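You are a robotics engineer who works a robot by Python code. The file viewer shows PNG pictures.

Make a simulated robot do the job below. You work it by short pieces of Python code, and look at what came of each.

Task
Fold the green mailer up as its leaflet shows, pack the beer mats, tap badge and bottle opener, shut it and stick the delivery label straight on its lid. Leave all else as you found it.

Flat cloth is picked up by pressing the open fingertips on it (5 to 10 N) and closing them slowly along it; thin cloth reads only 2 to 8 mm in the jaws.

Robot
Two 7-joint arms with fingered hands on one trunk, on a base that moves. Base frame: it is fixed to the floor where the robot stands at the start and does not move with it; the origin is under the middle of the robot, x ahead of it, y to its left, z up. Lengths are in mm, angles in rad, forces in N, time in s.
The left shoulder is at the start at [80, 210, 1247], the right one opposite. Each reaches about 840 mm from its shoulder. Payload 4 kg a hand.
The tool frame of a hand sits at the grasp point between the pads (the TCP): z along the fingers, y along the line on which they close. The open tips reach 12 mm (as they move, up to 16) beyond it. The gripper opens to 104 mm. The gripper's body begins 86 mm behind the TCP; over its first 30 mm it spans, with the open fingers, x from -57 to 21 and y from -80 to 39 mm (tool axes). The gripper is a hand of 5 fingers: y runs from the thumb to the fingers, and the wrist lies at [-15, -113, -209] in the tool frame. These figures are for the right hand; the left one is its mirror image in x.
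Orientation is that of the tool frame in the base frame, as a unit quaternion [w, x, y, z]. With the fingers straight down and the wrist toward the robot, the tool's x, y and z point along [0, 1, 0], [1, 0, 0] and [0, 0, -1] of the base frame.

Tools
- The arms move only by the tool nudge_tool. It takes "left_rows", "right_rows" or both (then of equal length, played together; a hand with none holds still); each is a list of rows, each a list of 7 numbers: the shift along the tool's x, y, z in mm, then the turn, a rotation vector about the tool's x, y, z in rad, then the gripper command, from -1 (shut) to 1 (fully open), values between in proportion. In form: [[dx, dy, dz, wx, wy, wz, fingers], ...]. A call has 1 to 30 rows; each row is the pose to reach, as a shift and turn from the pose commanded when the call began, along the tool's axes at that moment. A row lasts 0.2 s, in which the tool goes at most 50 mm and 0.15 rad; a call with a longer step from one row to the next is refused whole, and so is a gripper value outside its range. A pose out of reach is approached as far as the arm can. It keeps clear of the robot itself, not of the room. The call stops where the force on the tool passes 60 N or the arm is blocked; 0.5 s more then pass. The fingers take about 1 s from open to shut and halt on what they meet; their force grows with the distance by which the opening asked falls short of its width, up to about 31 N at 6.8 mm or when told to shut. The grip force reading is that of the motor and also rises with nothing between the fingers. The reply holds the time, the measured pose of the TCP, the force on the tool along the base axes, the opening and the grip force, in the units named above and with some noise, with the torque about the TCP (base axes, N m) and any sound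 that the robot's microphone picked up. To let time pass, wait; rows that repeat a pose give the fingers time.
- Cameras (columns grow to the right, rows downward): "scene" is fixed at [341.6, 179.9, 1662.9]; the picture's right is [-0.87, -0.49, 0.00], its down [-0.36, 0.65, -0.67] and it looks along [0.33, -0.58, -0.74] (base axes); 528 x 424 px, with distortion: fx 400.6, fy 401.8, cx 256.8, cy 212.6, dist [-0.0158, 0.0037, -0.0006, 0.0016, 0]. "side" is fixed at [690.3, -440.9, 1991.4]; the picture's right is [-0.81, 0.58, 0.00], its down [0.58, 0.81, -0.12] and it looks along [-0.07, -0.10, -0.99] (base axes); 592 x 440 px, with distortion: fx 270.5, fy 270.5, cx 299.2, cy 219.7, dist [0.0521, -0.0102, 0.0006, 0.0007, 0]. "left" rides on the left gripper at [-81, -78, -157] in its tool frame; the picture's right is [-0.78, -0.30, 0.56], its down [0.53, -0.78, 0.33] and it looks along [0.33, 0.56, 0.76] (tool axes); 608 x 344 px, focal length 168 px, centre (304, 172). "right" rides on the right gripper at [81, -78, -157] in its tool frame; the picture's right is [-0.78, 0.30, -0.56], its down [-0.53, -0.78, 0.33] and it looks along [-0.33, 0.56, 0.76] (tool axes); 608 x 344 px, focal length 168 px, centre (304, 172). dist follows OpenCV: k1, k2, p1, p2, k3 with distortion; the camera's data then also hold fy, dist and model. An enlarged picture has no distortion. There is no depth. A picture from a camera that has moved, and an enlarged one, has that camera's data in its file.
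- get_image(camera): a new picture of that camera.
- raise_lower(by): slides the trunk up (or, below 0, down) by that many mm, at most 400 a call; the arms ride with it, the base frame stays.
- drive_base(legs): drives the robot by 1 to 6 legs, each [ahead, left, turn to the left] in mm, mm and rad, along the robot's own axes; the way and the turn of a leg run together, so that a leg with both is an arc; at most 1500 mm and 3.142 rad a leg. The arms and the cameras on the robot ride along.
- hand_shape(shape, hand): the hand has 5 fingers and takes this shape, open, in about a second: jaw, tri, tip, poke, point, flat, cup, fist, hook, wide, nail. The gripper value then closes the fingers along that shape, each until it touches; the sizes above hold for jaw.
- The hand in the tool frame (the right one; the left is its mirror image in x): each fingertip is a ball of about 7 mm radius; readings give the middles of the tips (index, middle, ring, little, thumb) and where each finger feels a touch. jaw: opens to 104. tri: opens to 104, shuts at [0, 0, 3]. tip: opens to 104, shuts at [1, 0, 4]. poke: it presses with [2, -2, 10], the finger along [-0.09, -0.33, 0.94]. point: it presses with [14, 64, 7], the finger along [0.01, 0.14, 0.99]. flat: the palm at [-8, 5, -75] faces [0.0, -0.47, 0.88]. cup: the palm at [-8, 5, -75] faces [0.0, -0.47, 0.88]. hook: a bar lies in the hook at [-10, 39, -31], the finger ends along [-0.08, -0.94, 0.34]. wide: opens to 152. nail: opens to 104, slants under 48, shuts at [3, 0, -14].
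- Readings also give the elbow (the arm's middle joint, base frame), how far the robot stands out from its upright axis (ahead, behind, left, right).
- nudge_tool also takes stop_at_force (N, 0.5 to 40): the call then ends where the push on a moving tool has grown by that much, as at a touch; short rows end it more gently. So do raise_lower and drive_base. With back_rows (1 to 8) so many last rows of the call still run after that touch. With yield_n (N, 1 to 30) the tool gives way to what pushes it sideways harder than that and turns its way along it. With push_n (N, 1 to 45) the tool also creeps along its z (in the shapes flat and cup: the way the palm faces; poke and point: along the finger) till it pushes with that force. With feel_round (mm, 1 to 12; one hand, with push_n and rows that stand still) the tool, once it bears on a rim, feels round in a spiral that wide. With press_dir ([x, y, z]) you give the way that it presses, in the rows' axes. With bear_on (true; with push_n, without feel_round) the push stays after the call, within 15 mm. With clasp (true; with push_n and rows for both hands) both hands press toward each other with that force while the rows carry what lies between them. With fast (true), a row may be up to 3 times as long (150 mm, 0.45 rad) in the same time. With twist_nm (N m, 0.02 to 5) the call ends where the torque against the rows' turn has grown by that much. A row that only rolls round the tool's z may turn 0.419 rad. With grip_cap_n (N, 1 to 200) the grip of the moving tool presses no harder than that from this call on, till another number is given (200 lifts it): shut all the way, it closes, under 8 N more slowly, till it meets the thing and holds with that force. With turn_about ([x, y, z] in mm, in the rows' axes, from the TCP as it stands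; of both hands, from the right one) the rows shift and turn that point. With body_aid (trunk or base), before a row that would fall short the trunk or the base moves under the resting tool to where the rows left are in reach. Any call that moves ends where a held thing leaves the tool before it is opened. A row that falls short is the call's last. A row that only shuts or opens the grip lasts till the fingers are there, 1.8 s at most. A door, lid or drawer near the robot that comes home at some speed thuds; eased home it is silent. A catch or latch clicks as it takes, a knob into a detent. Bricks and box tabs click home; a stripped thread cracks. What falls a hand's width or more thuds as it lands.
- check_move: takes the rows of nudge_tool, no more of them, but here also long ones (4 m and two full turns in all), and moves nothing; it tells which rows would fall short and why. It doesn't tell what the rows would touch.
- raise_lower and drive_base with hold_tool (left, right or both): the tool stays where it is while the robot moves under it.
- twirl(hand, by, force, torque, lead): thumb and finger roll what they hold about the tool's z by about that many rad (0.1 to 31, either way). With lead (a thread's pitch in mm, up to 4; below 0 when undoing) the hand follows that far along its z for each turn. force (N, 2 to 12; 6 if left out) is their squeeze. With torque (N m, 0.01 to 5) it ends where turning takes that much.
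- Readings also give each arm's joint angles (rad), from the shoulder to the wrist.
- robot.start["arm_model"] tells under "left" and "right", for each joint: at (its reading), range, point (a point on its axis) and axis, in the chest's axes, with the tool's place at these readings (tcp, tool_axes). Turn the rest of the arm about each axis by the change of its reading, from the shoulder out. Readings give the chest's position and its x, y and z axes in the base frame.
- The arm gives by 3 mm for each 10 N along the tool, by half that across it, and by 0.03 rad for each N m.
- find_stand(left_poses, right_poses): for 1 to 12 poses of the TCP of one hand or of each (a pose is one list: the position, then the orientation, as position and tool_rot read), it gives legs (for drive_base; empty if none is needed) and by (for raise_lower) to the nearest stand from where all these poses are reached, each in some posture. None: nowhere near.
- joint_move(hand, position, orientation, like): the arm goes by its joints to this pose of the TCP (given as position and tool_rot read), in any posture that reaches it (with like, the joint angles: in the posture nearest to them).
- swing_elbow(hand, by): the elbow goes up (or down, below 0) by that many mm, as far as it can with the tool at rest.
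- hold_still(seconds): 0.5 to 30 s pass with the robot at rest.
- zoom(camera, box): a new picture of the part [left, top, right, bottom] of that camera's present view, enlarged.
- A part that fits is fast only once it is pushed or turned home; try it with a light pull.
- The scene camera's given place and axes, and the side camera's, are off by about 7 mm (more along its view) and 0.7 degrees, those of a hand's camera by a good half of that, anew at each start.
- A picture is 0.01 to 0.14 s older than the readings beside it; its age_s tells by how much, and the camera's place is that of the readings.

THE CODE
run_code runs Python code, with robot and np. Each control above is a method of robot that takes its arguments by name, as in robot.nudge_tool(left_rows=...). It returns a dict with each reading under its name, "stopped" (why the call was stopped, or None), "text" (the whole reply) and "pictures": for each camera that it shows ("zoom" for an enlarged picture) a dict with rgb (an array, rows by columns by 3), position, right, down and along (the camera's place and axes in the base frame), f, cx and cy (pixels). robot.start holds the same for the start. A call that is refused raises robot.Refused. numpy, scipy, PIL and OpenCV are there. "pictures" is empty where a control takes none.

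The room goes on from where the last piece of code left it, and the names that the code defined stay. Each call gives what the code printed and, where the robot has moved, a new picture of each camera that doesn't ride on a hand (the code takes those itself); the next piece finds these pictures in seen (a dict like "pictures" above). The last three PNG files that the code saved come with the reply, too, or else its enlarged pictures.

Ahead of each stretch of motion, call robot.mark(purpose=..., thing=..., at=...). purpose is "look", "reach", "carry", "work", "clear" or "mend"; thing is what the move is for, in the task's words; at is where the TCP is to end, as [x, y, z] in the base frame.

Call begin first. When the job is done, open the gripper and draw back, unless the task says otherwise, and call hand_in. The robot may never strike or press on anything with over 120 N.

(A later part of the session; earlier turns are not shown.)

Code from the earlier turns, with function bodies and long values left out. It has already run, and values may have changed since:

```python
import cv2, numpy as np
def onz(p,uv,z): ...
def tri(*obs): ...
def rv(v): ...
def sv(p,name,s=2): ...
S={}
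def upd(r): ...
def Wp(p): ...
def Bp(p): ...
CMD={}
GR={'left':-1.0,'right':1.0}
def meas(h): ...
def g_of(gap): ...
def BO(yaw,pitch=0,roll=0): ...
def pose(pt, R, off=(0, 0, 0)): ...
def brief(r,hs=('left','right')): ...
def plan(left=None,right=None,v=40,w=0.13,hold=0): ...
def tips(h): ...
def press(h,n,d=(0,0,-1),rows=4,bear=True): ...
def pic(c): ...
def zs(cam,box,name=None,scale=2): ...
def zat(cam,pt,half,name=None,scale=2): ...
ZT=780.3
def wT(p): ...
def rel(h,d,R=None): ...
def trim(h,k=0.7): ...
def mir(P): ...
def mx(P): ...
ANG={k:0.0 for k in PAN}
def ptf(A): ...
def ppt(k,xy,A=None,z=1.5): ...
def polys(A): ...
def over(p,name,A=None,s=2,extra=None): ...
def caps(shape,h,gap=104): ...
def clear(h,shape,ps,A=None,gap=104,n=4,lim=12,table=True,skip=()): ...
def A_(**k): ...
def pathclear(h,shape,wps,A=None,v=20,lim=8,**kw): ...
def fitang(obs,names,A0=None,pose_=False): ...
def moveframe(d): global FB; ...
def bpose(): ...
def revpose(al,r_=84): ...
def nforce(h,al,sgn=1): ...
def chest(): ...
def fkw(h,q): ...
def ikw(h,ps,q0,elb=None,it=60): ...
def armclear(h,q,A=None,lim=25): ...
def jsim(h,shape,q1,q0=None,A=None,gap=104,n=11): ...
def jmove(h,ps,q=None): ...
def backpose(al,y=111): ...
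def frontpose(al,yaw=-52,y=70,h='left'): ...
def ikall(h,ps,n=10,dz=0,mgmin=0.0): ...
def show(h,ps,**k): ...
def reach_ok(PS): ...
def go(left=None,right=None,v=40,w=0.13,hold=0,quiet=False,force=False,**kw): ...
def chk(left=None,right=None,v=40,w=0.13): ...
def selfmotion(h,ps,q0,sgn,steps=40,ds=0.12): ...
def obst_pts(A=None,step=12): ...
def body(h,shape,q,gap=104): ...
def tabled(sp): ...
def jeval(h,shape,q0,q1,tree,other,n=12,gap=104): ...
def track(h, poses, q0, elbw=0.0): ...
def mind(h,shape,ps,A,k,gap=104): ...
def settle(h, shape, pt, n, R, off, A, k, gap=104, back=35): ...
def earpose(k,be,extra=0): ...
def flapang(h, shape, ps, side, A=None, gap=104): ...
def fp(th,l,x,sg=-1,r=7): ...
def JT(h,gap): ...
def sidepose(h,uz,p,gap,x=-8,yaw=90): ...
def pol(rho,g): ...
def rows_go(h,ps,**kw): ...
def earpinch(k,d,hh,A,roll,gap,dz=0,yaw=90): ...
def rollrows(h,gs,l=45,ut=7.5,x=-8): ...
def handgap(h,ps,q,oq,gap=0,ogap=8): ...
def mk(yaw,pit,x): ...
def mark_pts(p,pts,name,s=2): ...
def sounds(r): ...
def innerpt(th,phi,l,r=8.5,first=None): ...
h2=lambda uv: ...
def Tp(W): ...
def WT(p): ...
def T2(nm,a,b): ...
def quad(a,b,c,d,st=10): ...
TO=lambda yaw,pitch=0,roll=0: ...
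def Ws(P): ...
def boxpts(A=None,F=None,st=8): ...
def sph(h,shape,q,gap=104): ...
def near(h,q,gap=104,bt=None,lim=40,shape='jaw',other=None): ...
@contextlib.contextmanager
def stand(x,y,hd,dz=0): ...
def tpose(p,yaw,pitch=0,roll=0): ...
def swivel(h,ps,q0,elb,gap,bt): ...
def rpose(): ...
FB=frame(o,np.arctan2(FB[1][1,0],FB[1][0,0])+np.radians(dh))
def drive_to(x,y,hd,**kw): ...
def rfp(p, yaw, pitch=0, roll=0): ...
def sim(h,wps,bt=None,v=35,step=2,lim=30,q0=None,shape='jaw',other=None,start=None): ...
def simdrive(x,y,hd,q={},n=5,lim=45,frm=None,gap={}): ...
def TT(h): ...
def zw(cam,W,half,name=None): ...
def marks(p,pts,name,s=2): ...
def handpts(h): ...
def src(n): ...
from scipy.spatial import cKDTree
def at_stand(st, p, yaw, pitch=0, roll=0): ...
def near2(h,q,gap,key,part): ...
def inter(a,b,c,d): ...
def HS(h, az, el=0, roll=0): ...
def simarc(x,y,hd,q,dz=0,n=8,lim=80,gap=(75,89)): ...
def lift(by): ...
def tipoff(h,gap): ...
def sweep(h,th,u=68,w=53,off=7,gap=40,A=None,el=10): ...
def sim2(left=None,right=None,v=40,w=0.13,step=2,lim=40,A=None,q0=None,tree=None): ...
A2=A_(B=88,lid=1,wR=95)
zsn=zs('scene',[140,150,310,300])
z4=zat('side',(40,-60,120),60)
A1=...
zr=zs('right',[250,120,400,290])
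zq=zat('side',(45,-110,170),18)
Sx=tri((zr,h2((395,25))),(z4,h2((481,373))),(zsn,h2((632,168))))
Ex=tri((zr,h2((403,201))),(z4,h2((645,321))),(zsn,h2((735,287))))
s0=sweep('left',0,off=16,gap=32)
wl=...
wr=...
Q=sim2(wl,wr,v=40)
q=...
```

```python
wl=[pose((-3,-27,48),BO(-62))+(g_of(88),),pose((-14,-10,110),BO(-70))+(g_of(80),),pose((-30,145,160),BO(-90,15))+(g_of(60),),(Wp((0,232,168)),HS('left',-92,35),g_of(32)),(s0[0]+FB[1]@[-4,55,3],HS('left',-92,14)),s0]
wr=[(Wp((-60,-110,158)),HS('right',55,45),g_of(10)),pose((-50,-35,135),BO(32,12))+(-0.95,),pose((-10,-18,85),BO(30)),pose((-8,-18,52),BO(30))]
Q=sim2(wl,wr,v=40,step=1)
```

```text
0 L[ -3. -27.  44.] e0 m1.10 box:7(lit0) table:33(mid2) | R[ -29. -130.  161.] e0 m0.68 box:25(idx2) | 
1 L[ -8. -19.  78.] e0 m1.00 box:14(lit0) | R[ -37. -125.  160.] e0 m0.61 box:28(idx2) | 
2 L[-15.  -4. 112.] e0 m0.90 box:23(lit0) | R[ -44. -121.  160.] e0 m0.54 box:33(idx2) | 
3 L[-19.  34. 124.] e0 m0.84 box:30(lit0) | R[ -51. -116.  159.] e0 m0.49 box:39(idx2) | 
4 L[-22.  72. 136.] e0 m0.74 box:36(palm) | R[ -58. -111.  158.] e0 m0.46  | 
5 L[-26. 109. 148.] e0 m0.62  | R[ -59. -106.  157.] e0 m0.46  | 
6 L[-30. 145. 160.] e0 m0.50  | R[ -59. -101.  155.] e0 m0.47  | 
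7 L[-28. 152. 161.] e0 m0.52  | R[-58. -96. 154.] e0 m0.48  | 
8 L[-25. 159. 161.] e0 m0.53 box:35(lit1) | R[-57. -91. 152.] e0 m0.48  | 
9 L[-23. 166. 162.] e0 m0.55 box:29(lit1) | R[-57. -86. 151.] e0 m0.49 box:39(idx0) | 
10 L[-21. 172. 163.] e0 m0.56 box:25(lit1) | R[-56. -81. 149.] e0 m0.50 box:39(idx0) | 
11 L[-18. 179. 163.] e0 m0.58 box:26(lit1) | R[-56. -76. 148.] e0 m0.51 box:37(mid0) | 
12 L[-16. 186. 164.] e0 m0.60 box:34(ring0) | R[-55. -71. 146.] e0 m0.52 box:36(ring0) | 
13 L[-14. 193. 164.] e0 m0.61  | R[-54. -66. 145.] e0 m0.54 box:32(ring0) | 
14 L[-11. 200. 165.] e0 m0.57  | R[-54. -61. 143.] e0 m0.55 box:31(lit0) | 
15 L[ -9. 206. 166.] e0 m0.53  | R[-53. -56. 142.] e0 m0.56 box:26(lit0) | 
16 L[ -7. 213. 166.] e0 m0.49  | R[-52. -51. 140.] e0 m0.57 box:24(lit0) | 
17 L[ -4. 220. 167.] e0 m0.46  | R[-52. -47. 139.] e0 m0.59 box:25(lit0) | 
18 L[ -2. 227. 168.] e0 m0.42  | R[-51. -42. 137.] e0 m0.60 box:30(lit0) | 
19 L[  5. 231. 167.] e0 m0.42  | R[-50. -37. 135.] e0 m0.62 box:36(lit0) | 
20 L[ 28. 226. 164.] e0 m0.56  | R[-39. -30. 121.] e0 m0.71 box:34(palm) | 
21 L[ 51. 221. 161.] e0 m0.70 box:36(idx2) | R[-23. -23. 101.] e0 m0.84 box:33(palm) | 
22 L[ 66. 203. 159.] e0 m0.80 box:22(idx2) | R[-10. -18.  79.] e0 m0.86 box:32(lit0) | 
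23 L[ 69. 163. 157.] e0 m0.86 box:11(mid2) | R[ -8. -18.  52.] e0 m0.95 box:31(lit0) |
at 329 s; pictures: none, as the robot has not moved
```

```python
robot.mark(purpose='clear',thing='tap badge',at=[float(x) for x in Wp((-3,-27,48))])
pm=meas('left')[0]
r=go(left=[(pm+[0,0,1.5],CMD['left'][1],g_of(88))],grip_cap_n=200,hold=1)
print(tips('left').round(0))
r=go(left=wl[:1],v=25,quiet=True);trim('left',0.9);trim('right',0.9)
pl=pic('left');sv(pl,'a_left.png')
robot.mark(purpose='reach',thing='left lid wing (right hand holds the box)',at=[float(x) for x in s0[0]])
r=go(left=wl[1:],right=wr,v=40)
pr=pic('right');over(pr,'a_right.png');pl=pic('left');over(pl,'a_left2.png')
print(tips('left').round(0))
```

```text
left B [ -1.  -26.5  27.2] err [-0.2  2.  -2.7] rot err 0.006 F [-0.7  2.3  3.9] gap 88.8 gf 0.1 elb [-253.  296.  246.]
  > left_touch: [-, [9.1, 53.1, 11.6], -, -, -]
  > left joints allow a turn about the tool's z of: [1.745, -2.094]
[[ 18. -74.  23.]
 [ 33. -67.  23.]
 [ 46. -59.  27.]
 [ 60. -51.  42.]
 [-26.  19.  23.]]
left B [ 67.1 165.5 156.6] err [-1.5  2.2 -0.1] rot err 0.004 F [ 0.4  0.  -0.3] gap 31.2 gf 0.1 elb [-335.  325.  228.]
right B [ -7.5 -19.3  47.9] err [ 0.5 -1.3 -4.1] rot err 0.010 F [-0.1 -0.6  0. ] gap 2.5 gf 0.1 elb [-354. -238.  199.]
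  > left joints allow a turn about the tool's z of: [0.873, -2.269]
  > right joints allow a turn about the tool's z of: [2.967, -2.618]
[[ 89. 160. 162.]
 [ 90. 162. 145.]
 [ 91. 169. 130.]
 [ 94. 184. 116.]
 [ 43. 163. 156.]]
at 337 s; pictures: scene, side, a_left.png, a_right.png, a_left2.png
```

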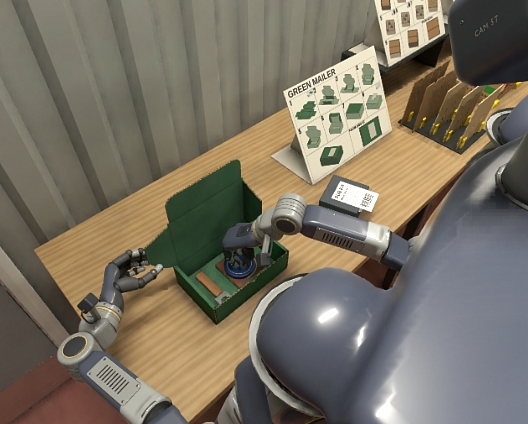

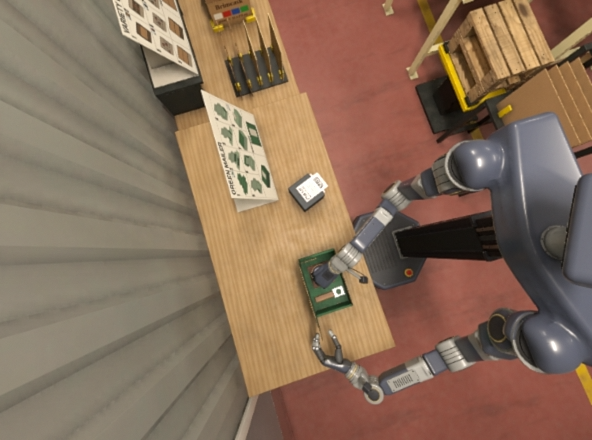

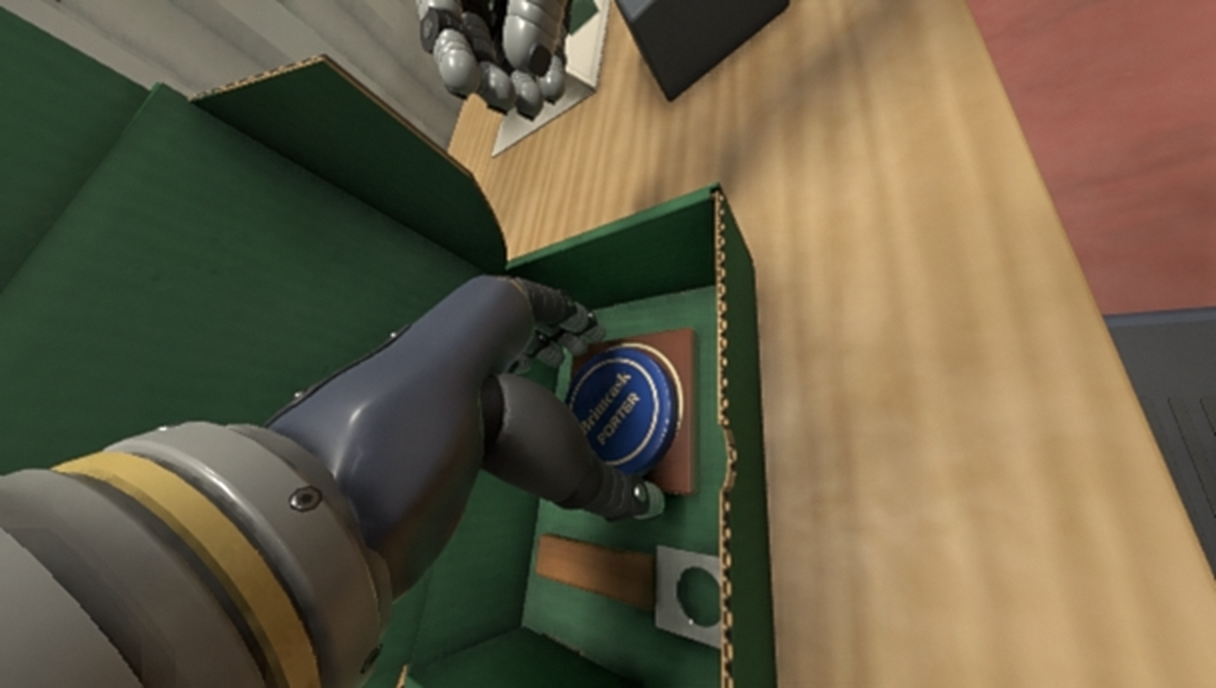

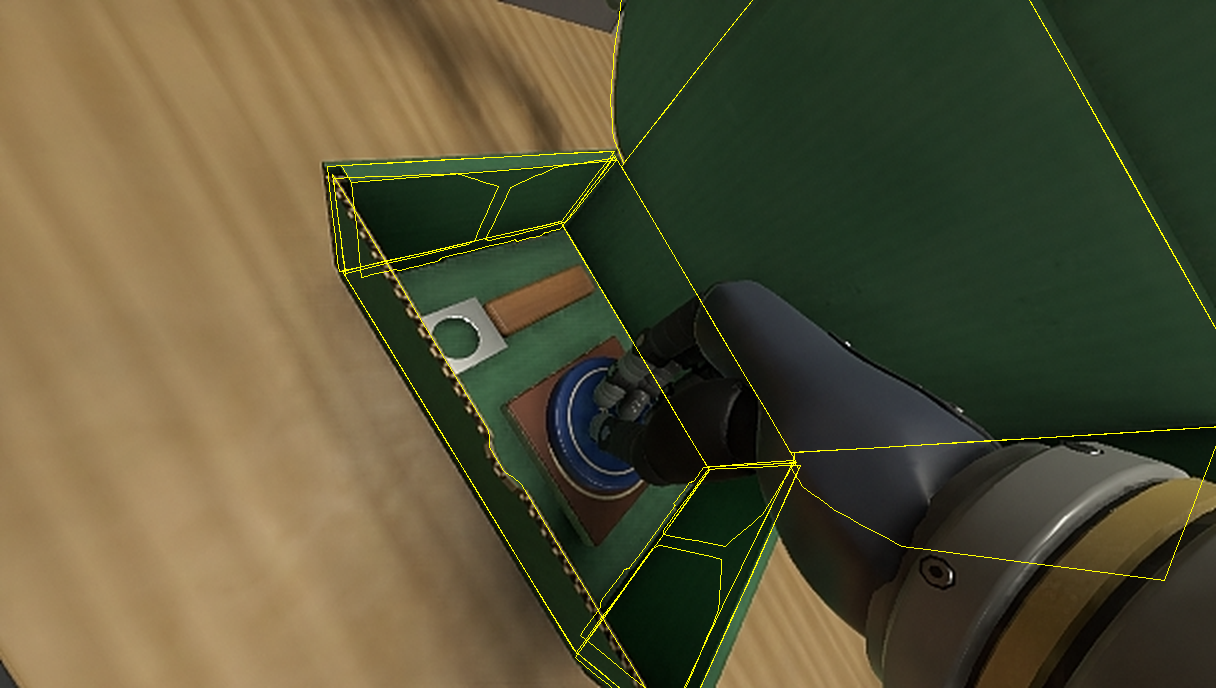

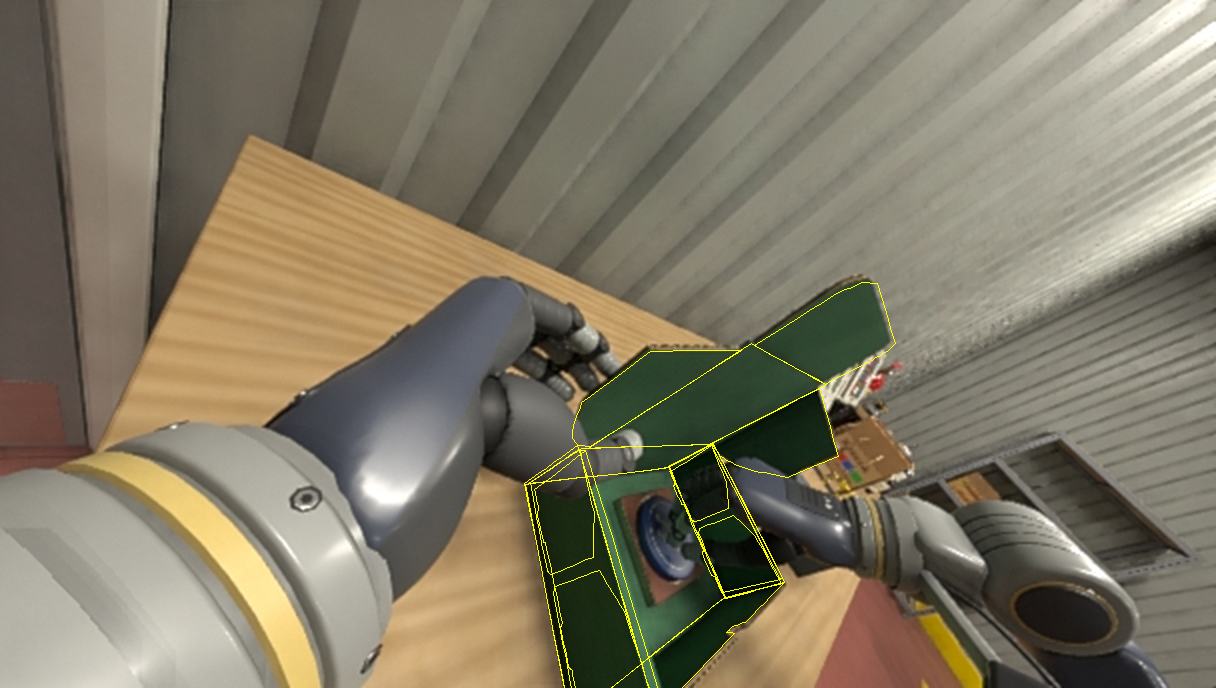

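```python
trim('left',0.9);trim('right',0.9)
robot.mark(purpose='work',thing='left lid wing',at=[float(x) for x in sweep('left',133,gap=32)[0]])
r=press('right',16,rows=7)
assert S['right_force'][2]>10
path=[sweep('left',th,u=70,w=w,gap=32,A=A_(lid=ld)) for th,ld,w in[(0,0.7,53),(13,5,50),(27,9.5,46),(40,11.5,42),(60,9,42),(78,6.5,43),(95,4.5,45)]]
r=go(left=path,v=12,stop_at_force=8)
A2=A_(lid=4.5,wL=95)
zsn=zs('scene',[130,150,310,320]);over(zsn,'a_box.png',A2)
z4=zat('side',(40,60,120),60);over(z4,'a_side.png',A2)
print(tips('left').round(0))
```

```text
right B [ -6.8 -19.3  40.2] err [ 0.8 -0.1 -8.1] rot err 0.009 F [-3.9 -0.3 16.8] gap 3.8 gf 0.0 elb [-354. -238.  199.]
  > left_mean force: [-0.14, -0.02, 0.0]
  > right_mean force: [-2.17, -0.16, 11.46]
  > right_still pressing with: 16
  > right_touch: [-, -, -, -, [3.4, -13.9, 12.0]]
  > right joints allow a turn about the tool's z of: [2.793, -2.443]
left B [  2.8 108.2 154.6] err [1.6 0.1 0.9] rot err 0.007 F [0.9 2.6 0.9] gap 31.4 gf 0.0 elb [-410.  117.  206.]
  > left_touch: [[-10.6, 23.7, 11.8], -, -, -, -]
  > right_still pressing with: 16
  > right_touch: [[10.4, 8.6, 11.6], -, -, -, [2.0, -12.2, 12.6]]
  > left joints allow a turn about the tool's z of: [2.443, -3.316]
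[[ 26. 109. 160.]
 [ 26. 113. 144.]
 [ 25. 118. 127.]
 [ 23. 134. 114.]
 [-20.  98. 154.]]
at 343 s; pictures: scene, side, a_box.png, a_side.png
```

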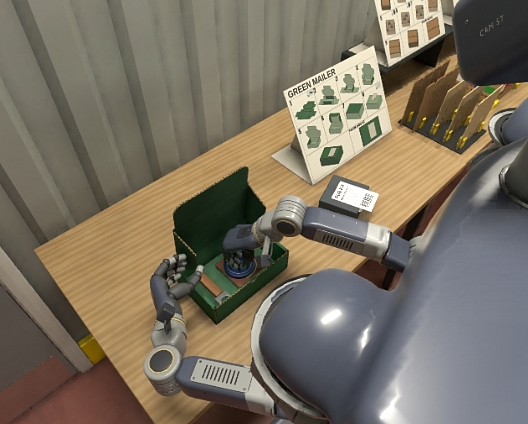

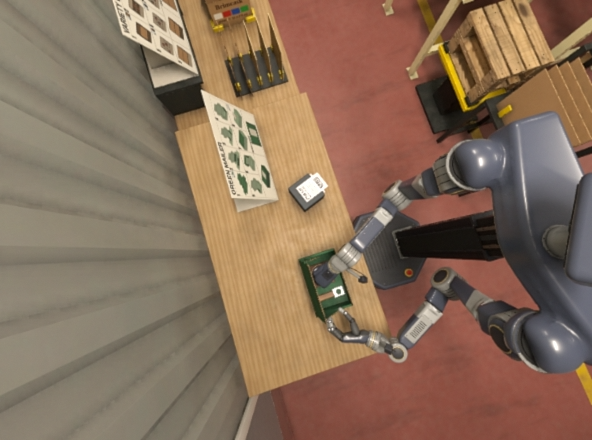

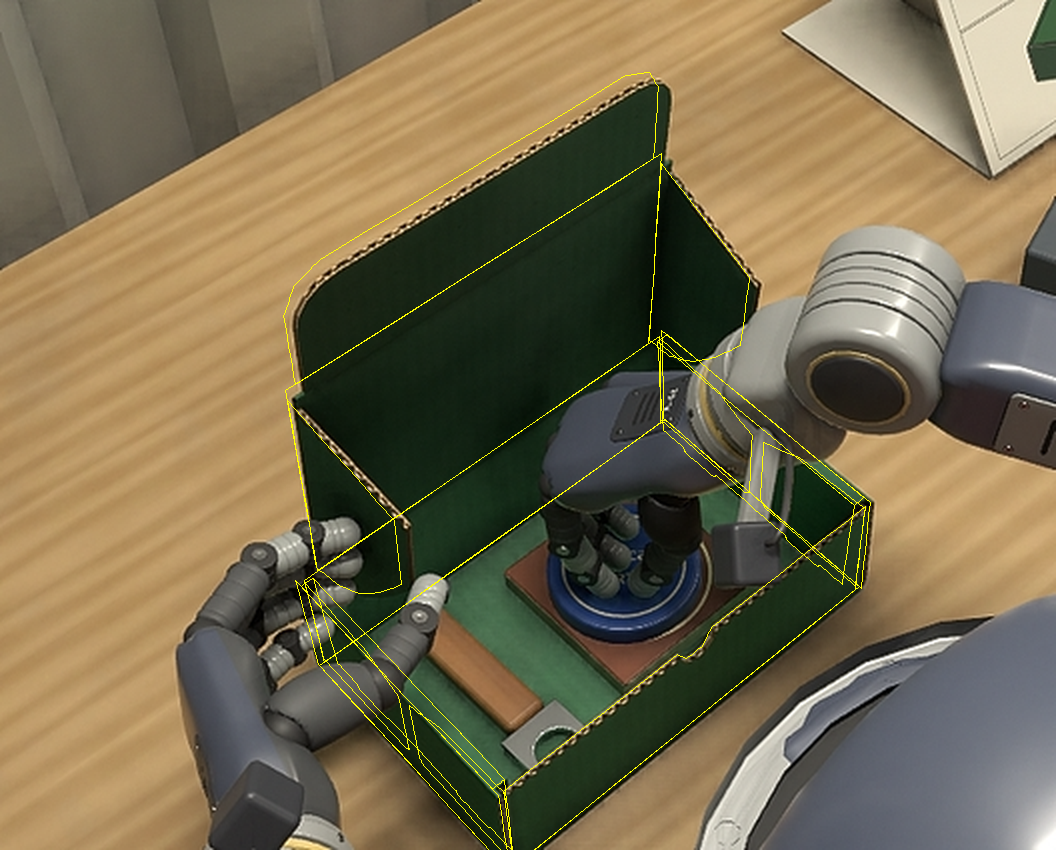

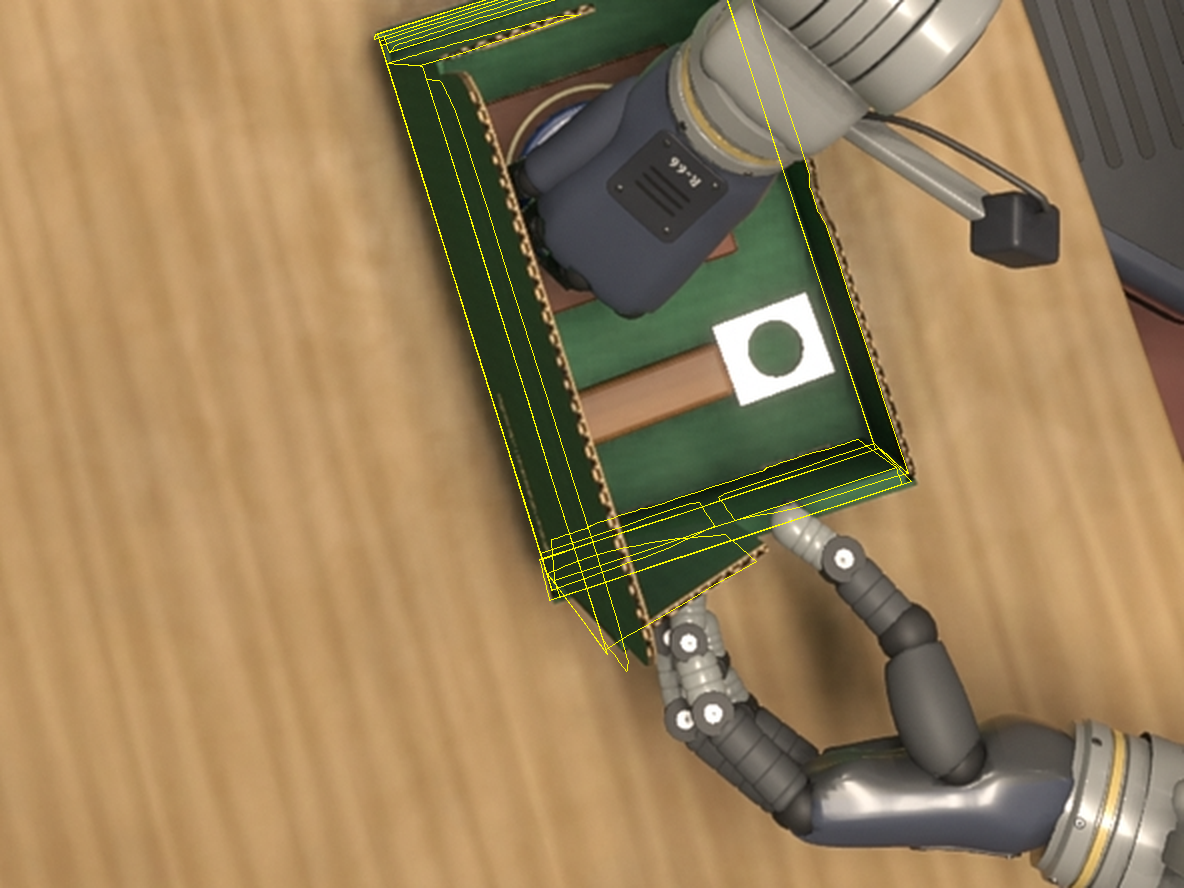

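```python
path=[sweep('left',112,u=69,w=46,gap=32,A=A_(B=89,lid=5)),sweep('left',123,u=69,w=48,gap=32,A=A_(B=88,lid=3.5)),sweep('left',133,u=69,w=50,gap=32,A=A_(B=88,lid=1.5))]
r=go(left=path,v=10,stop_at_force=8)
A2=A_(B=88,lid=1,wL=137)
zsn=zs('scene',[130,150,310,320]);over(zsn,'a_box.png',A2)
z4=zat('side',(40,60,120),60);over(z4,'a_side.png',A2)
print(tips('left').round(0))
```

```text
left B [ 18.7  68.5 161.2] err [ 2.1 -1.6  3.7] rot err 0.003 F [-1.3  2.5  0.4] gap 30.6 gf 0.0 elb [-426.   31.  246.]
  > left_touch: [[-10.0, 24.0, 11.7], -, -, -, -]
  > right_still pressing with: 16
  > right_touch: [[7.4, 4.4, 9.0], [-7.1, 3.1, 10.6], -, -, [2.7, -3.9, 8.4]]
  > left joints allow a turn about the tool's z of: [0.873, -1.047]
[[ 40.  76. 167.]
 [ 40.  78. 151.]
 [ 38.  84. 134.]
 [ 32.  98. 121.]
 [ -1.  54. 161.]]
at 345 s; pictures: scene, side, a_box.png, a_side.png
```

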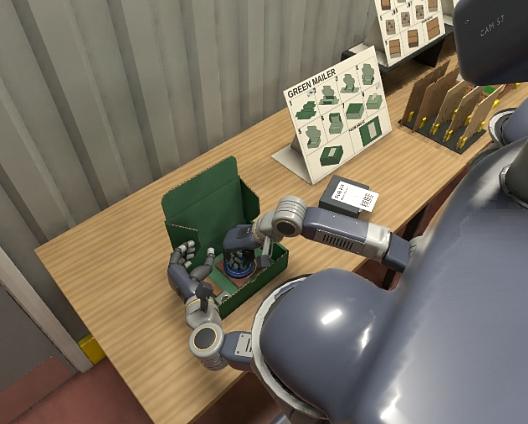

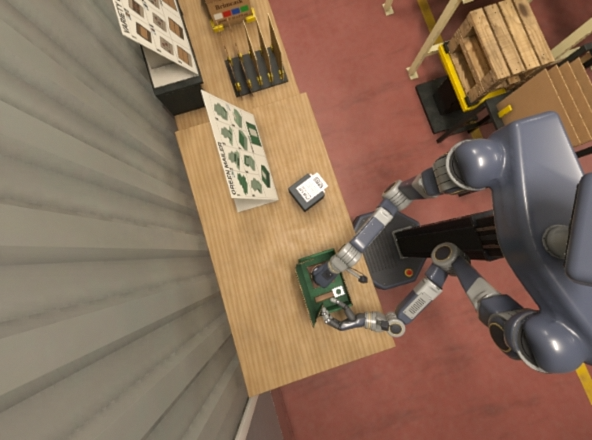

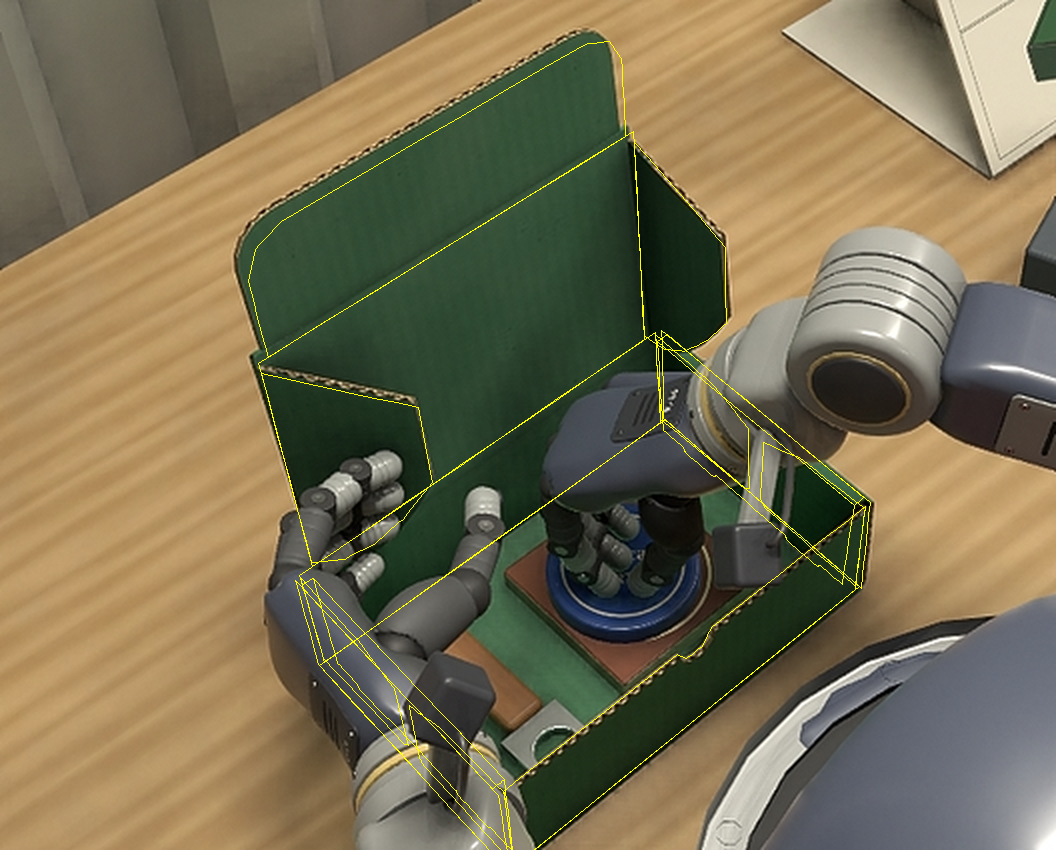

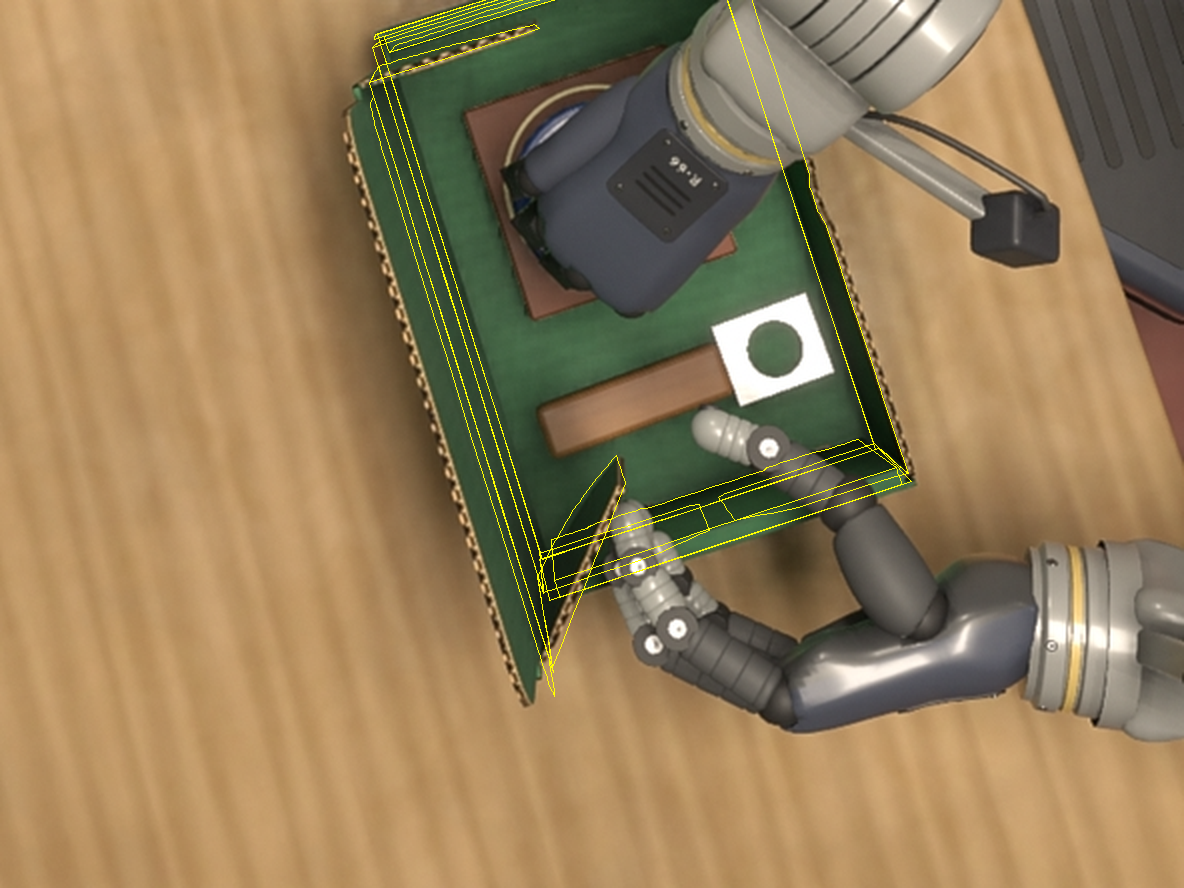

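```python
A1,d=fitang([(z4,'wL',(272,173),(622,481)),(z4,'wL',(295,107.5),(545,657)),(z4,'lid',(302,-107.5),(356,92)),(zsn,'wL',(272,173),(416,401)),(zsn,'lid',(302,107.5),(254,353))],['lid','wL'],A2)
for a,zz in(((545,657),220),((622,481),197)): print(Bp(onz(z4,h2(a),ZT+zz)).round(1))
print(np.round(S['left_joint angles'],2),np.round(S['right_joint angles'],2))
```

```text
{'lid': np.float64(-0.3), 'wL': np.float64(137.2)} [] res mm [-1.4  1.8 -0.5  4.8  1.5 -2.1 -0.6  0.4 -0.   2.6]
[ 83.4 103.2 220. ]
[ 37.9  58.5 197. ]
[ 1.48 -0.56 -0.84  1.66  1.18 -0.96 -0.35] [ 0.07  0.22 -0.61  1.5   0.12 -1.02 -0.01]
at 345 s; pictures: none, as the robot has not moved
```

```python
for uv in[(808,293),(833,372)]: print('opener head',Bp(onz(z4,h2(uv),ZT+10)).round(0))
ANG.update(B=90.8,lid=0.5,wL=91,wR=91,tuck=0);bt=cKDTree(boxpts())
def thumb_off(gap): return np.array([0,-(gap/2+7.5),2.5])
def tk(th,s,pitch,gap,lid=None,off=8,y=0,B=None):
    A=A_(tuck=th,lid=ANG['lid'] if lid is None else lid,B=B or ANG['B'])
    return pose(ppt('tuck',(302+s,y),A,z=-off),BO(0,pitch),thumb_off(gap))+(g_of(gap),)
def vee(lid,th,s=42,d=24,y=0,B=91.5,offt=8,offf=7):
    A=A_(tuck=th,lid=lid,B=B);T=ppt('tuck',(302+s,y),A,z=-offt);Fg=ppt('lid',(302-d,y),A,z=-offf)
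    v=Fg-T;pitch=np.degrees(np.arctan2(v[2],v[0]));gap=np.linalg.norm(v)-14.5
    return pose(T,BO(0,pitch-0.5),thumb_off(gap))+(g_of(gap),),A,pitch,gap
def post(az=-35,el=-10,u=130,y=5,off=7,lid=None):
    A=A_(lid=ANG['lid'] if lid is None else lid)
    return pose(ppt('lid',(152+u,y),A,z=3+off),HS('left',az,el),(-6,8,4))+(-0.95,)
pp=post()
for th in (60,80,90,95): print(th,clear('left','jaw',pp,A_(tuck=th),gap=2,lim=40))
for th,s,p,g in[(0,55,15,104),(30,54,12,104),(60,52,8,90),(88,48,2,70),(100,45,-3,58)]:
    print(th,Bp(tk(th,s,p,g)[0]).round(0),clear('right','jaw',tk(th,s,p,g),A_(tuck=th),gap=g,lim=30))
for ld in(0,5,15,30,45,58,64,68,72):
    ps,A,p,g=vee(ld,114);print(ld,Bp(ps[0]).round(0),round(p),round(g),clear('right','jaw',ps,A,gap=g,lim=25),'tip',ppt('tuck',(370.5,0),A,z=0).round(0))
```

```text
opener head [-69.  45.  10.]
opener head [-68.  80.  10.]
60 lid:-2(mid2) tuck:14(idx2) wL:22(palm)
80 lid:-2(mid2) tuck:13(idx2) wL:22(palm)
90 lid:-2(mid2) tuck:12(idx2) wL:22(palm)
95 lid:-2(mid2) tuck:9(palm) wL:22(palm)
0 [137.   0. 300.] tuck:0(th2)
30 [110.  -0. 293.] tuck:1(th2)
60 [ 83.  -0. 270.] tuck:1(th2)
88 [ 67.   0. 241.] tuck:1(th2)
100 [ 63.  -0. 228.] tuck:0(th2) lid:18(mid2)
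0 [ 55.   0. 212.] -16 39 lid:-1(mid2) tuck:0(th2) tip [  8.   0. 198.]
5 [ 44.  -0. 210.] -11 39 lid:-1(mid2) tuck:0(th2) tip [ -2.   0. 192.]
15 [ 21.   0. 202.] -1 39 lid:-1(mid2) tuck:0(th2) tip [-21.   0. 177.]
30 [-10.  -0. 184.] 14 39 lid:-1(mid2) tuck:0(th2) tip [-44.   0. 149.]
45 [-35.  -0. 159.] 29 39 lid:-1(mid2) tuck:0(th2) tip [-58.   0. 116.]
58 [-50.   0. 132.] 42 39 lid:-1(mid2) tuck:0(th2) tip [-64.   0.  85.]
64 [-55.  -0. 119.] 48 39 lid:-1(mid2) tuck:0(th2) F:16(th2) tip [-64.   0.  70.]
68 [-58.   0. 109.] 52 39 lid:-1(mid2) tuck:0(th2) F:8(th2) tip [-63.   0.  61.]
72 [-60.  -0. 100.] 56 39 lid:-1(mid2) tuck:0(th2) F:2(th2) tip [-62.   0.  51.]
at 345 s; pictures: none, as the robot has not moved
```

```python
wl0=[sweep('left',136,u=69,w=50,gap=32,A=A_(B=88,lid=0.5)),sweep('left',105,u=69,w=50,gap=32,A=A_(B=88,lid=1)),(Wp((-7,122,162)),HS('left',-73,10),g_of(28)),(Wp((-28,125,168)),HS('left',-66,6),g_of(15))]
pp=post(u=135,off=16)
wl1=[(Wp((-45,85,190)),HS('left',-52,-2),-0.95),(Wp((-20,35,200)),HS('left',-40,-8)),pp]
t0=tk(0,55,15,104,off=18)
wr1=[pose((-10,-20,110),BO(28)),pose((-5,-20,250),BO(15,8))+(g_of(30),),pose((15,-10,335),BO(5,12))+(g_of(70),),(t0[0]+FB[1]@[-8,0,45],t0[1],1),t0]
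Q0=sim2(left=wl0,v=20,step=3)
sv_=dict(CMD);sg=dict(GR)
CMD['left']=wl0[-1][:2];GR['left']=wl0[-1][2]
Q1=sim2(wl1,wr1,v=40,step=1,q0=Q0)
print({h:Q1[h].round(2) for h in Q1})
CMD['left']=pp[:2];GR['left']=-0.95;CMD['right']=t0[:2];GR['right']=1
wr2=[tk(*a) for a in[(0,55,15,104),(30,54,12,104),(60,52,8,90),(88,48,2,70)]]
Q2=sim2(right=wr2,v=20,step=2,q0=Q1,A=A_(tuck=90))
CMD['right']=wr2[-1][:2];GR['right']=wr2[-1][2];CMD['left']=(Wp((-70,150,190)),HS('left',-50,0))
qq=track('left',[CMD['left']],Q2['left'])[0][0];Q2['left']=qq
wr3=[tk(100,45,-3,58)]+[vee(ld,114)[0] for ld in(5,15,30,45,58,68)]
Q3=sim2(right=wr3,v=20,step=2,q0=Q2,lim=60,A=A_(tuck=114,lid=68))
print(Q3['right'].round(2))
CMD.update(sv_);GR.update(sg)
```

```text
0 L[ 14.  80. 158.] e0 m0.39 box:-5(mid1) | 
3 L[-11. 123. 163.] e0 m0.43 box:12(idx2) | 
4 L[-28. 125. 168.] e0 m0.45 box:23(idx2) | 
0 L[-32. 116. 173.] e0 m0.46 box:22(idx2) | R[ -8. -20.  75.] e0 m0.87 box:31(lit0) | 
1 L[-36. 107. 178.] e0 m0.47 box:25(idx2) | R[-10. -20. 114.] e0 m0.74 box:33(lit0) | 
2 L[-40.  98. 183.] e0 m0.48 box:30(idx2) | R[ -8. -20. 153.] e0 m0.65 box:32(lit0) | 
3 L[-43.  89. 188.] e0 m0.40 box:38(idx2) | R[ -7. -20. 193.] e0 m0.55 box:31(lit0) | 
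4 L[-41.  77. 192.] e0 m0.34  | R[ -6. -20. 232.] e0 m0.45 box:31(lit0) | 
5 L[-34.  63. 194.] e0 m0.28 box:38(mid0) | R[ -0. -18. 271.] e0 m0.34 box:29(ring1) | 
6 L[-27.  50. 197.] e0 m0.24 box:36(mid0) | R[  9. -13. 309.] e0 m0.23 box:23(mid2) | 
7 L[-21.  36. 200.] e0 m0.21 box:39(mid0) | R[ 28.  -9. 336.] e0 m0.20 box:39(mid2) | 
8 L[ -4.  27. 201.] e0 m0.22 box:33(mid0) | R[ 67.  -6. 339.] e0 m0.29  | 
9 L[ 13.  18. 202.] e0 m0.24 box:27(mid0) | R[106.  -3. 342.] e0 m0.38 box:28(th2) | 
10 L[ 31.   9. 203.] e0 m0.25 box:22(palm) | R[141.   0. 339.] e0 m0.48 box:22(th2) | 
11 L[ 48.   0. 205.] e0 m0.25 box:8(mid2) | R[147.   0. 300.] e0 m0.57 box:12(th2) | 
{'left': array([ 1.53, -0.9 , -0.92,  1.38,  2.03, -0.77, -1.28]), 'right': array([-0.22,  0.89, -0.47,  1.37, -0.14, -1.43,  0.62])}
0 R[130.   0. 298.] e0 m0.53  | 
2 R[ 98.   0. 283.] e0 m0.44 box:37(th2) | 
4 R[ 75.  -0. 256.] e0 m0.39 box:17(th2) other:32(th2) | 
5 R[ 67.   0. 241.] e0 m0.37 box:4(th2) other:19(th2) | 
0 R[ 59.  -0. 224.] e0 m0.32  | 
2 R[ 29.   0. 205.] e0 m0.31  | 
4 R[ -1.  -0. 190.] e0 m0.50 box:55(th2) | 
6 R[-26.  -0. 168.] e0 m0.74 box:20(th2) | 
8 R[-45.  -0. 140.] e0 m0.84 box:-6(th2) | 
10 R[-58.   0. 109.] e0 m0.98 box:-0(mid2) | 
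[-0.39 -0.17 -0.58  1.47 -1.81 -0.97  1.85]
at 345 s; pictures: none, as the robot has not moved
```

```python
trim('left',0.5) if np.linalg.norm(S['left_force'])<1.8 else None
r=go(left=[rel('left',(1.8,-2.2,0))],v=10,quiet=True)
robot.mark(purpose='clear',thing='left lid wing',at=[float(x) for x in wl0[-1][0]])
r=go(left=wl0[1:],v=18)
zsn=zs('scene',[130,150,310,320]);over(zsn,'a_box.png')
z4=zat('side',(40,60,120),60);over(z4,'a_side.png')
```

```text
left B [-23.1 123.6 170.2] err [ 4.9 -1.4  2.2] rot err 0.003 F [-0.5  0.6  0.3] gap 14.9 gf 0.0 elb [-416.   52.  234.]
  > right_still pressing with: 16
  > right_touch: [[9.5, 4.3, 9.0], [-7.0, 3.9, 10.7], -, -, [3.4, -4.4, 8.1]]
  > left joints allow a turn about the tool's z of: [2.618, -3.491]
at 348 s; pictures: scene, side, a_box.png, a_side.png
```

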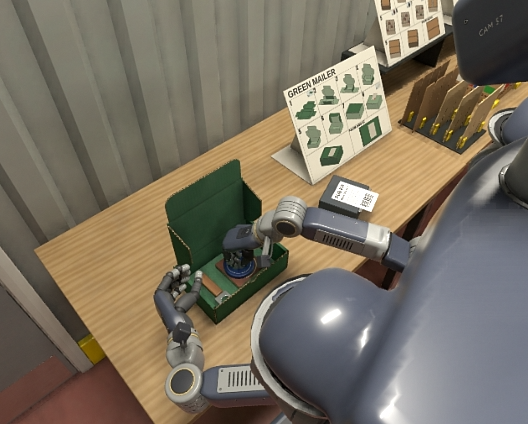

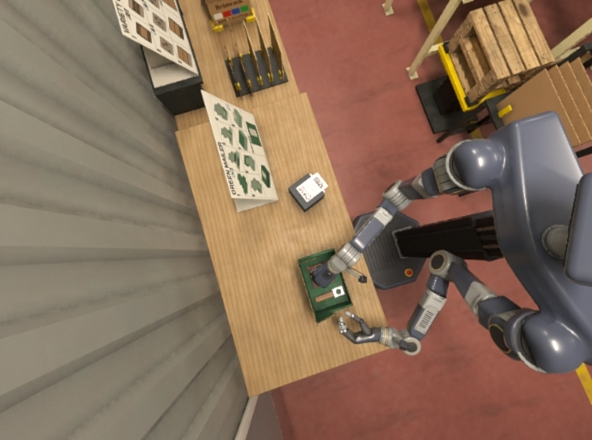

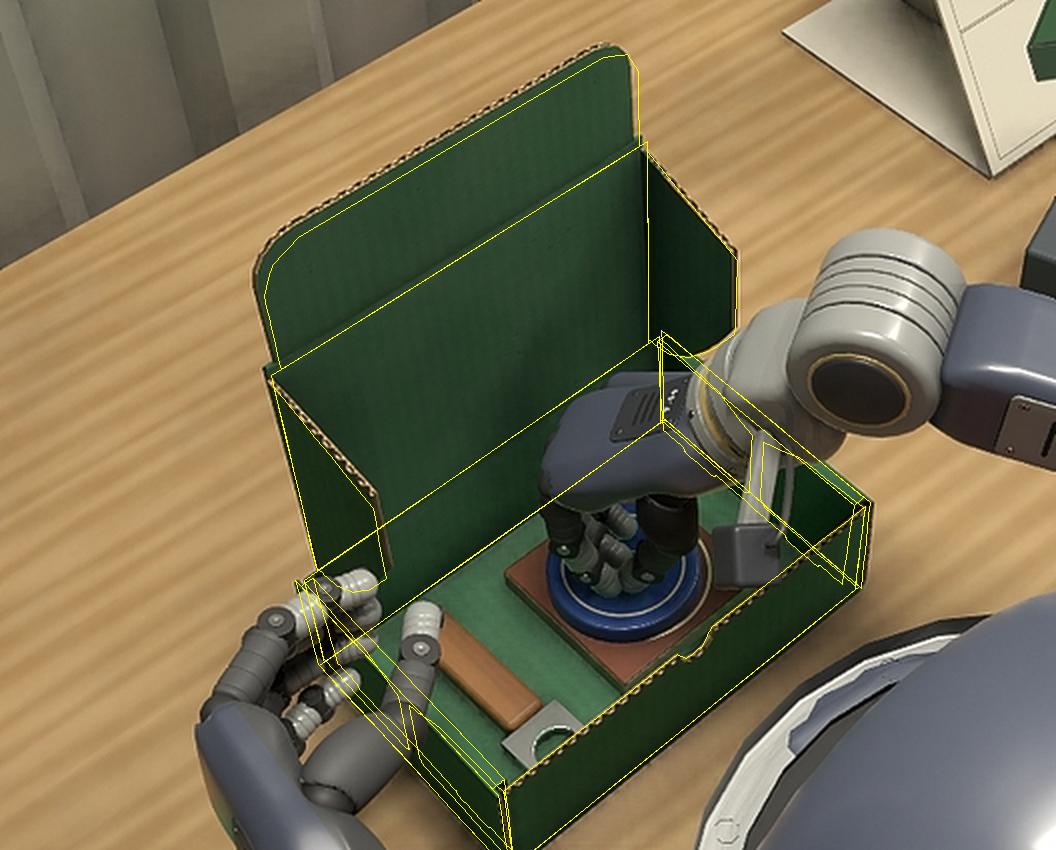

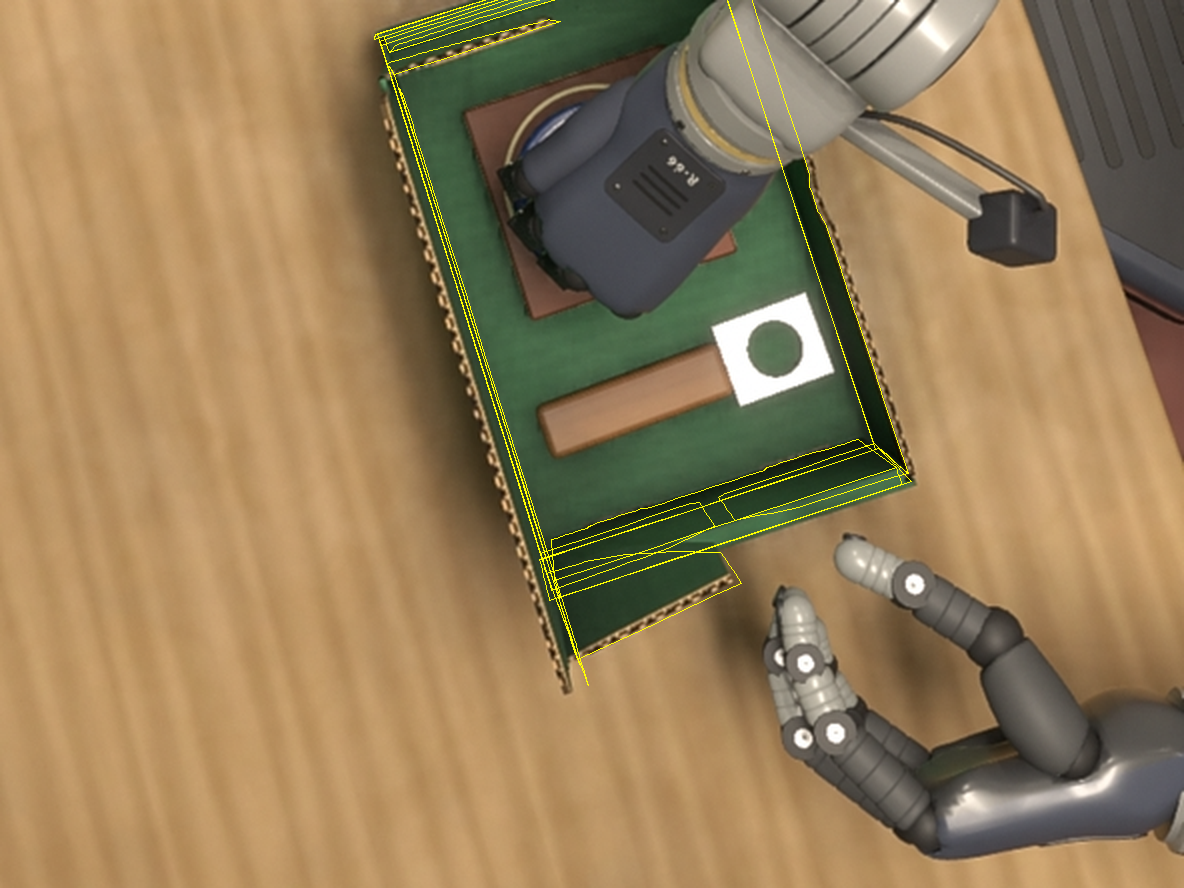

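```python
ANG.update(B=90.3,lid=-0.3,wL=92);bt=cKDTree(boxpts())
trim('left',0.9)
pp=post(u=135,off=15)
wl1=[(Wp((-45,85,190)),HS('left',-54,-2),-0.95),(Wp((-20,35,200)),HS('left',-43,-8)),post(az=-38,u=135,off=15,y=0)]
t0=tk(0,55,15,104,off=17)
wr1=[pose((-10,-20,110),BO(28)),pose((-8,-20,250),BO(15,8))+(g_of(30),),pose((10,-10,335),BO(5,12))+(g_of(70),),(t0[0]+FB[1]@[-8,0,45],t0[1],1),t0]
print(reach_ok(plan(wl1,wr1,40,.13))[1][:600])
Q1=sim2(wl1,wr1,v=40,step=3);print(Q1['left'].round(2),Bp(fkw('left',Q1['left'])[2][3]).round(0))
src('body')
```

```text
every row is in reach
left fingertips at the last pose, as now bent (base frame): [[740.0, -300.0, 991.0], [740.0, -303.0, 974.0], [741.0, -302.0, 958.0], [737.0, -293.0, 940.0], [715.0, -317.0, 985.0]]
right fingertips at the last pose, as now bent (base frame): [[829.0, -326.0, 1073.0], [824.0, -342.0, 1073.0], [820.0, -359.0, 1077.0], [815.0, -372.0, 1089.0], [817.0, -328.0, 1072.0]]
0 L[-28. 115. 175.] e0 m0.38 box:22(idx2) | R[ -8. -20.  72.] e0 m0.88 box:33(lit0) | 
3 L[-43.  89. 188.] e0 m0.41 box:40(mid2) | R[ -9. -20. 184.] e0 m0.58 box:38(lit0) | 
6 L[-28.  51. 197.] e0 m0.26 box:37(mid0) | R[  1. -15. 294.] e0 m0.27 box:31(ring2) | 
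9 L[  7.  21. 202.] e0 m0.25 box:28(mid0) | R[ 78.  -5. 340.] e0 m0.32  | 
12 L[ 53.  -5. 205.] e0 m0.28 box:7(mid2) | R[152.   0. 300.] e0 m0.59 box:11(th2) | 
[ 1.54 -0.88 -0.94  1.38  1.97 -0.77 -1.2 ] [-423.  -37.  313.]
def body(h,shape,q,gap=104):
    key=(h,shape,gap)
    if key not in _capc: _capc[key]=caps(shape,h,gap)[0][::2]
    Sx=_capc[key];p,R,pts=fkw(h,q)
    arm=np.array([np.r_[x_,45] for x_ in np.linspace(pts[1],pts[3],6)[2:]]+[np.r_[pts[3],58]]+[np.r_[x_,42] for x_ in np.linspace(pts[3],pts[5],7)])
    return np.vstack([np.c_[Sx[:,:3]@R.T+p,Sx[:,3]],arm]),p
at 348 s; pictures: scene, side
```

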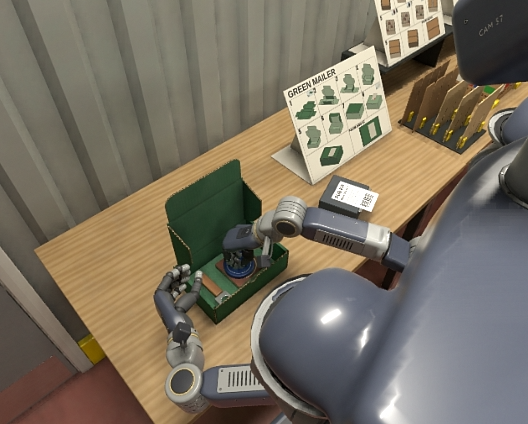

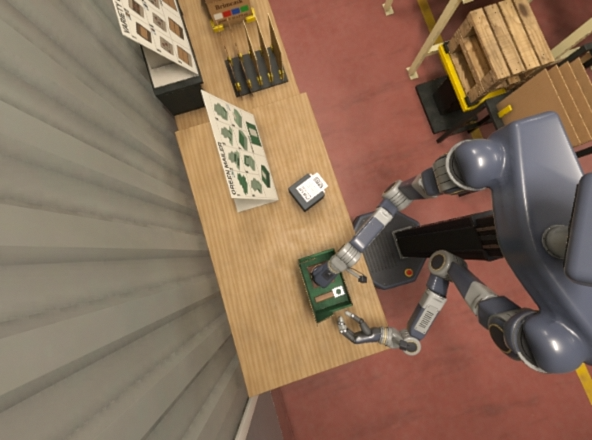

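```python
p,R,pts=fkw('left',S['left_joint angles']);sh,el,wr_=[Bp(pts[i]) for i in(1,3,5)];ax=(wr_-sh)/np.linalg.norm(wr_-sh)
for a in range(-90,91,15):
    e=sh+rv(ax*np.radians(a))@(el-sh);print(a,e.round(0),end=';')
```

```text
-90 [-129.   89.  403.];-75 [-164.   47.  374.];-60 [-208.   18.  343.];-45 [-259.    4.  311.];-30 [-313.    5.  281.];-15 [-366.   22.  255.];0 [-415.   53.  234.];15 [-457.   97.  221.];30 [-487.  150.  215.];45 [-506.  209.  218.];60 [-510.  270.  228.];75 [-501.  328.  247.];90 [-478.  380.  271.];
at 348 s; pictures: none, as the robot has not moved
```

```python
robot.mark(purpose='reach',thing='tuck flap',at=[float(x) for x in t0[0]])
r=upd(robot.swing_elbow(hand='left',by=-30));brief(r,('left',))
trim('left',0.9)
Q1=sim2(wl1,wr1,v=40,step=3);print(Q1['left'].round(2),Bp(fkw('left',Q1['left'])[2][3]).round(0),Bp(fkw('right',Q1['right'])[2][3]).round(0))
```

```text
left B [-23.1 123.7 168.7] err [ 0.6 -0.  -1.3] rot err 0.003 F [ 0.3  0.4 -0.3] gap 14.9 gf 0.0 elb [-461.  108.  216.]
  > right_still pressing with: 16
  > right_touch: [[7.3, 3.5, 8.4], [-6.3, 3.3, 7.6], -, -, -]
0 L[-28. 115. 174.] e0 m0.75 box:22(idx2) | R[ -8. -20.  72.] e0 m0.88 box:33(lit0) | 
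3 L[-43.  89. 188.] e0 m0.53 box:40(mid2) | R[ -9. -20. 184.] e0 m0.58 box:38(lit0) | 
6 L[-28.  51. 197.] e0 m0.37 box:37(mid0) | R[  1. -15. 294.] e0 m0.27 box:31(ring2) | 
9 L[  7.  21. 202.] e0 m0.31 box:28(mid0) | R[ 78.  -5. 340.] e0 m0.32  | 
12 L[ 53.  -5. 205.] e0 m0.30 box:7(mid2) | R[152.   0. 300.] e0 m0.59 box:11(th2) | 
[ 1.51 -0.85 -0.97  1.38  2.02 -0.74 -1.22] [-429.  -31.  306.] [-184. -185.  294.]
at 349 s; pictures: scene, side
```

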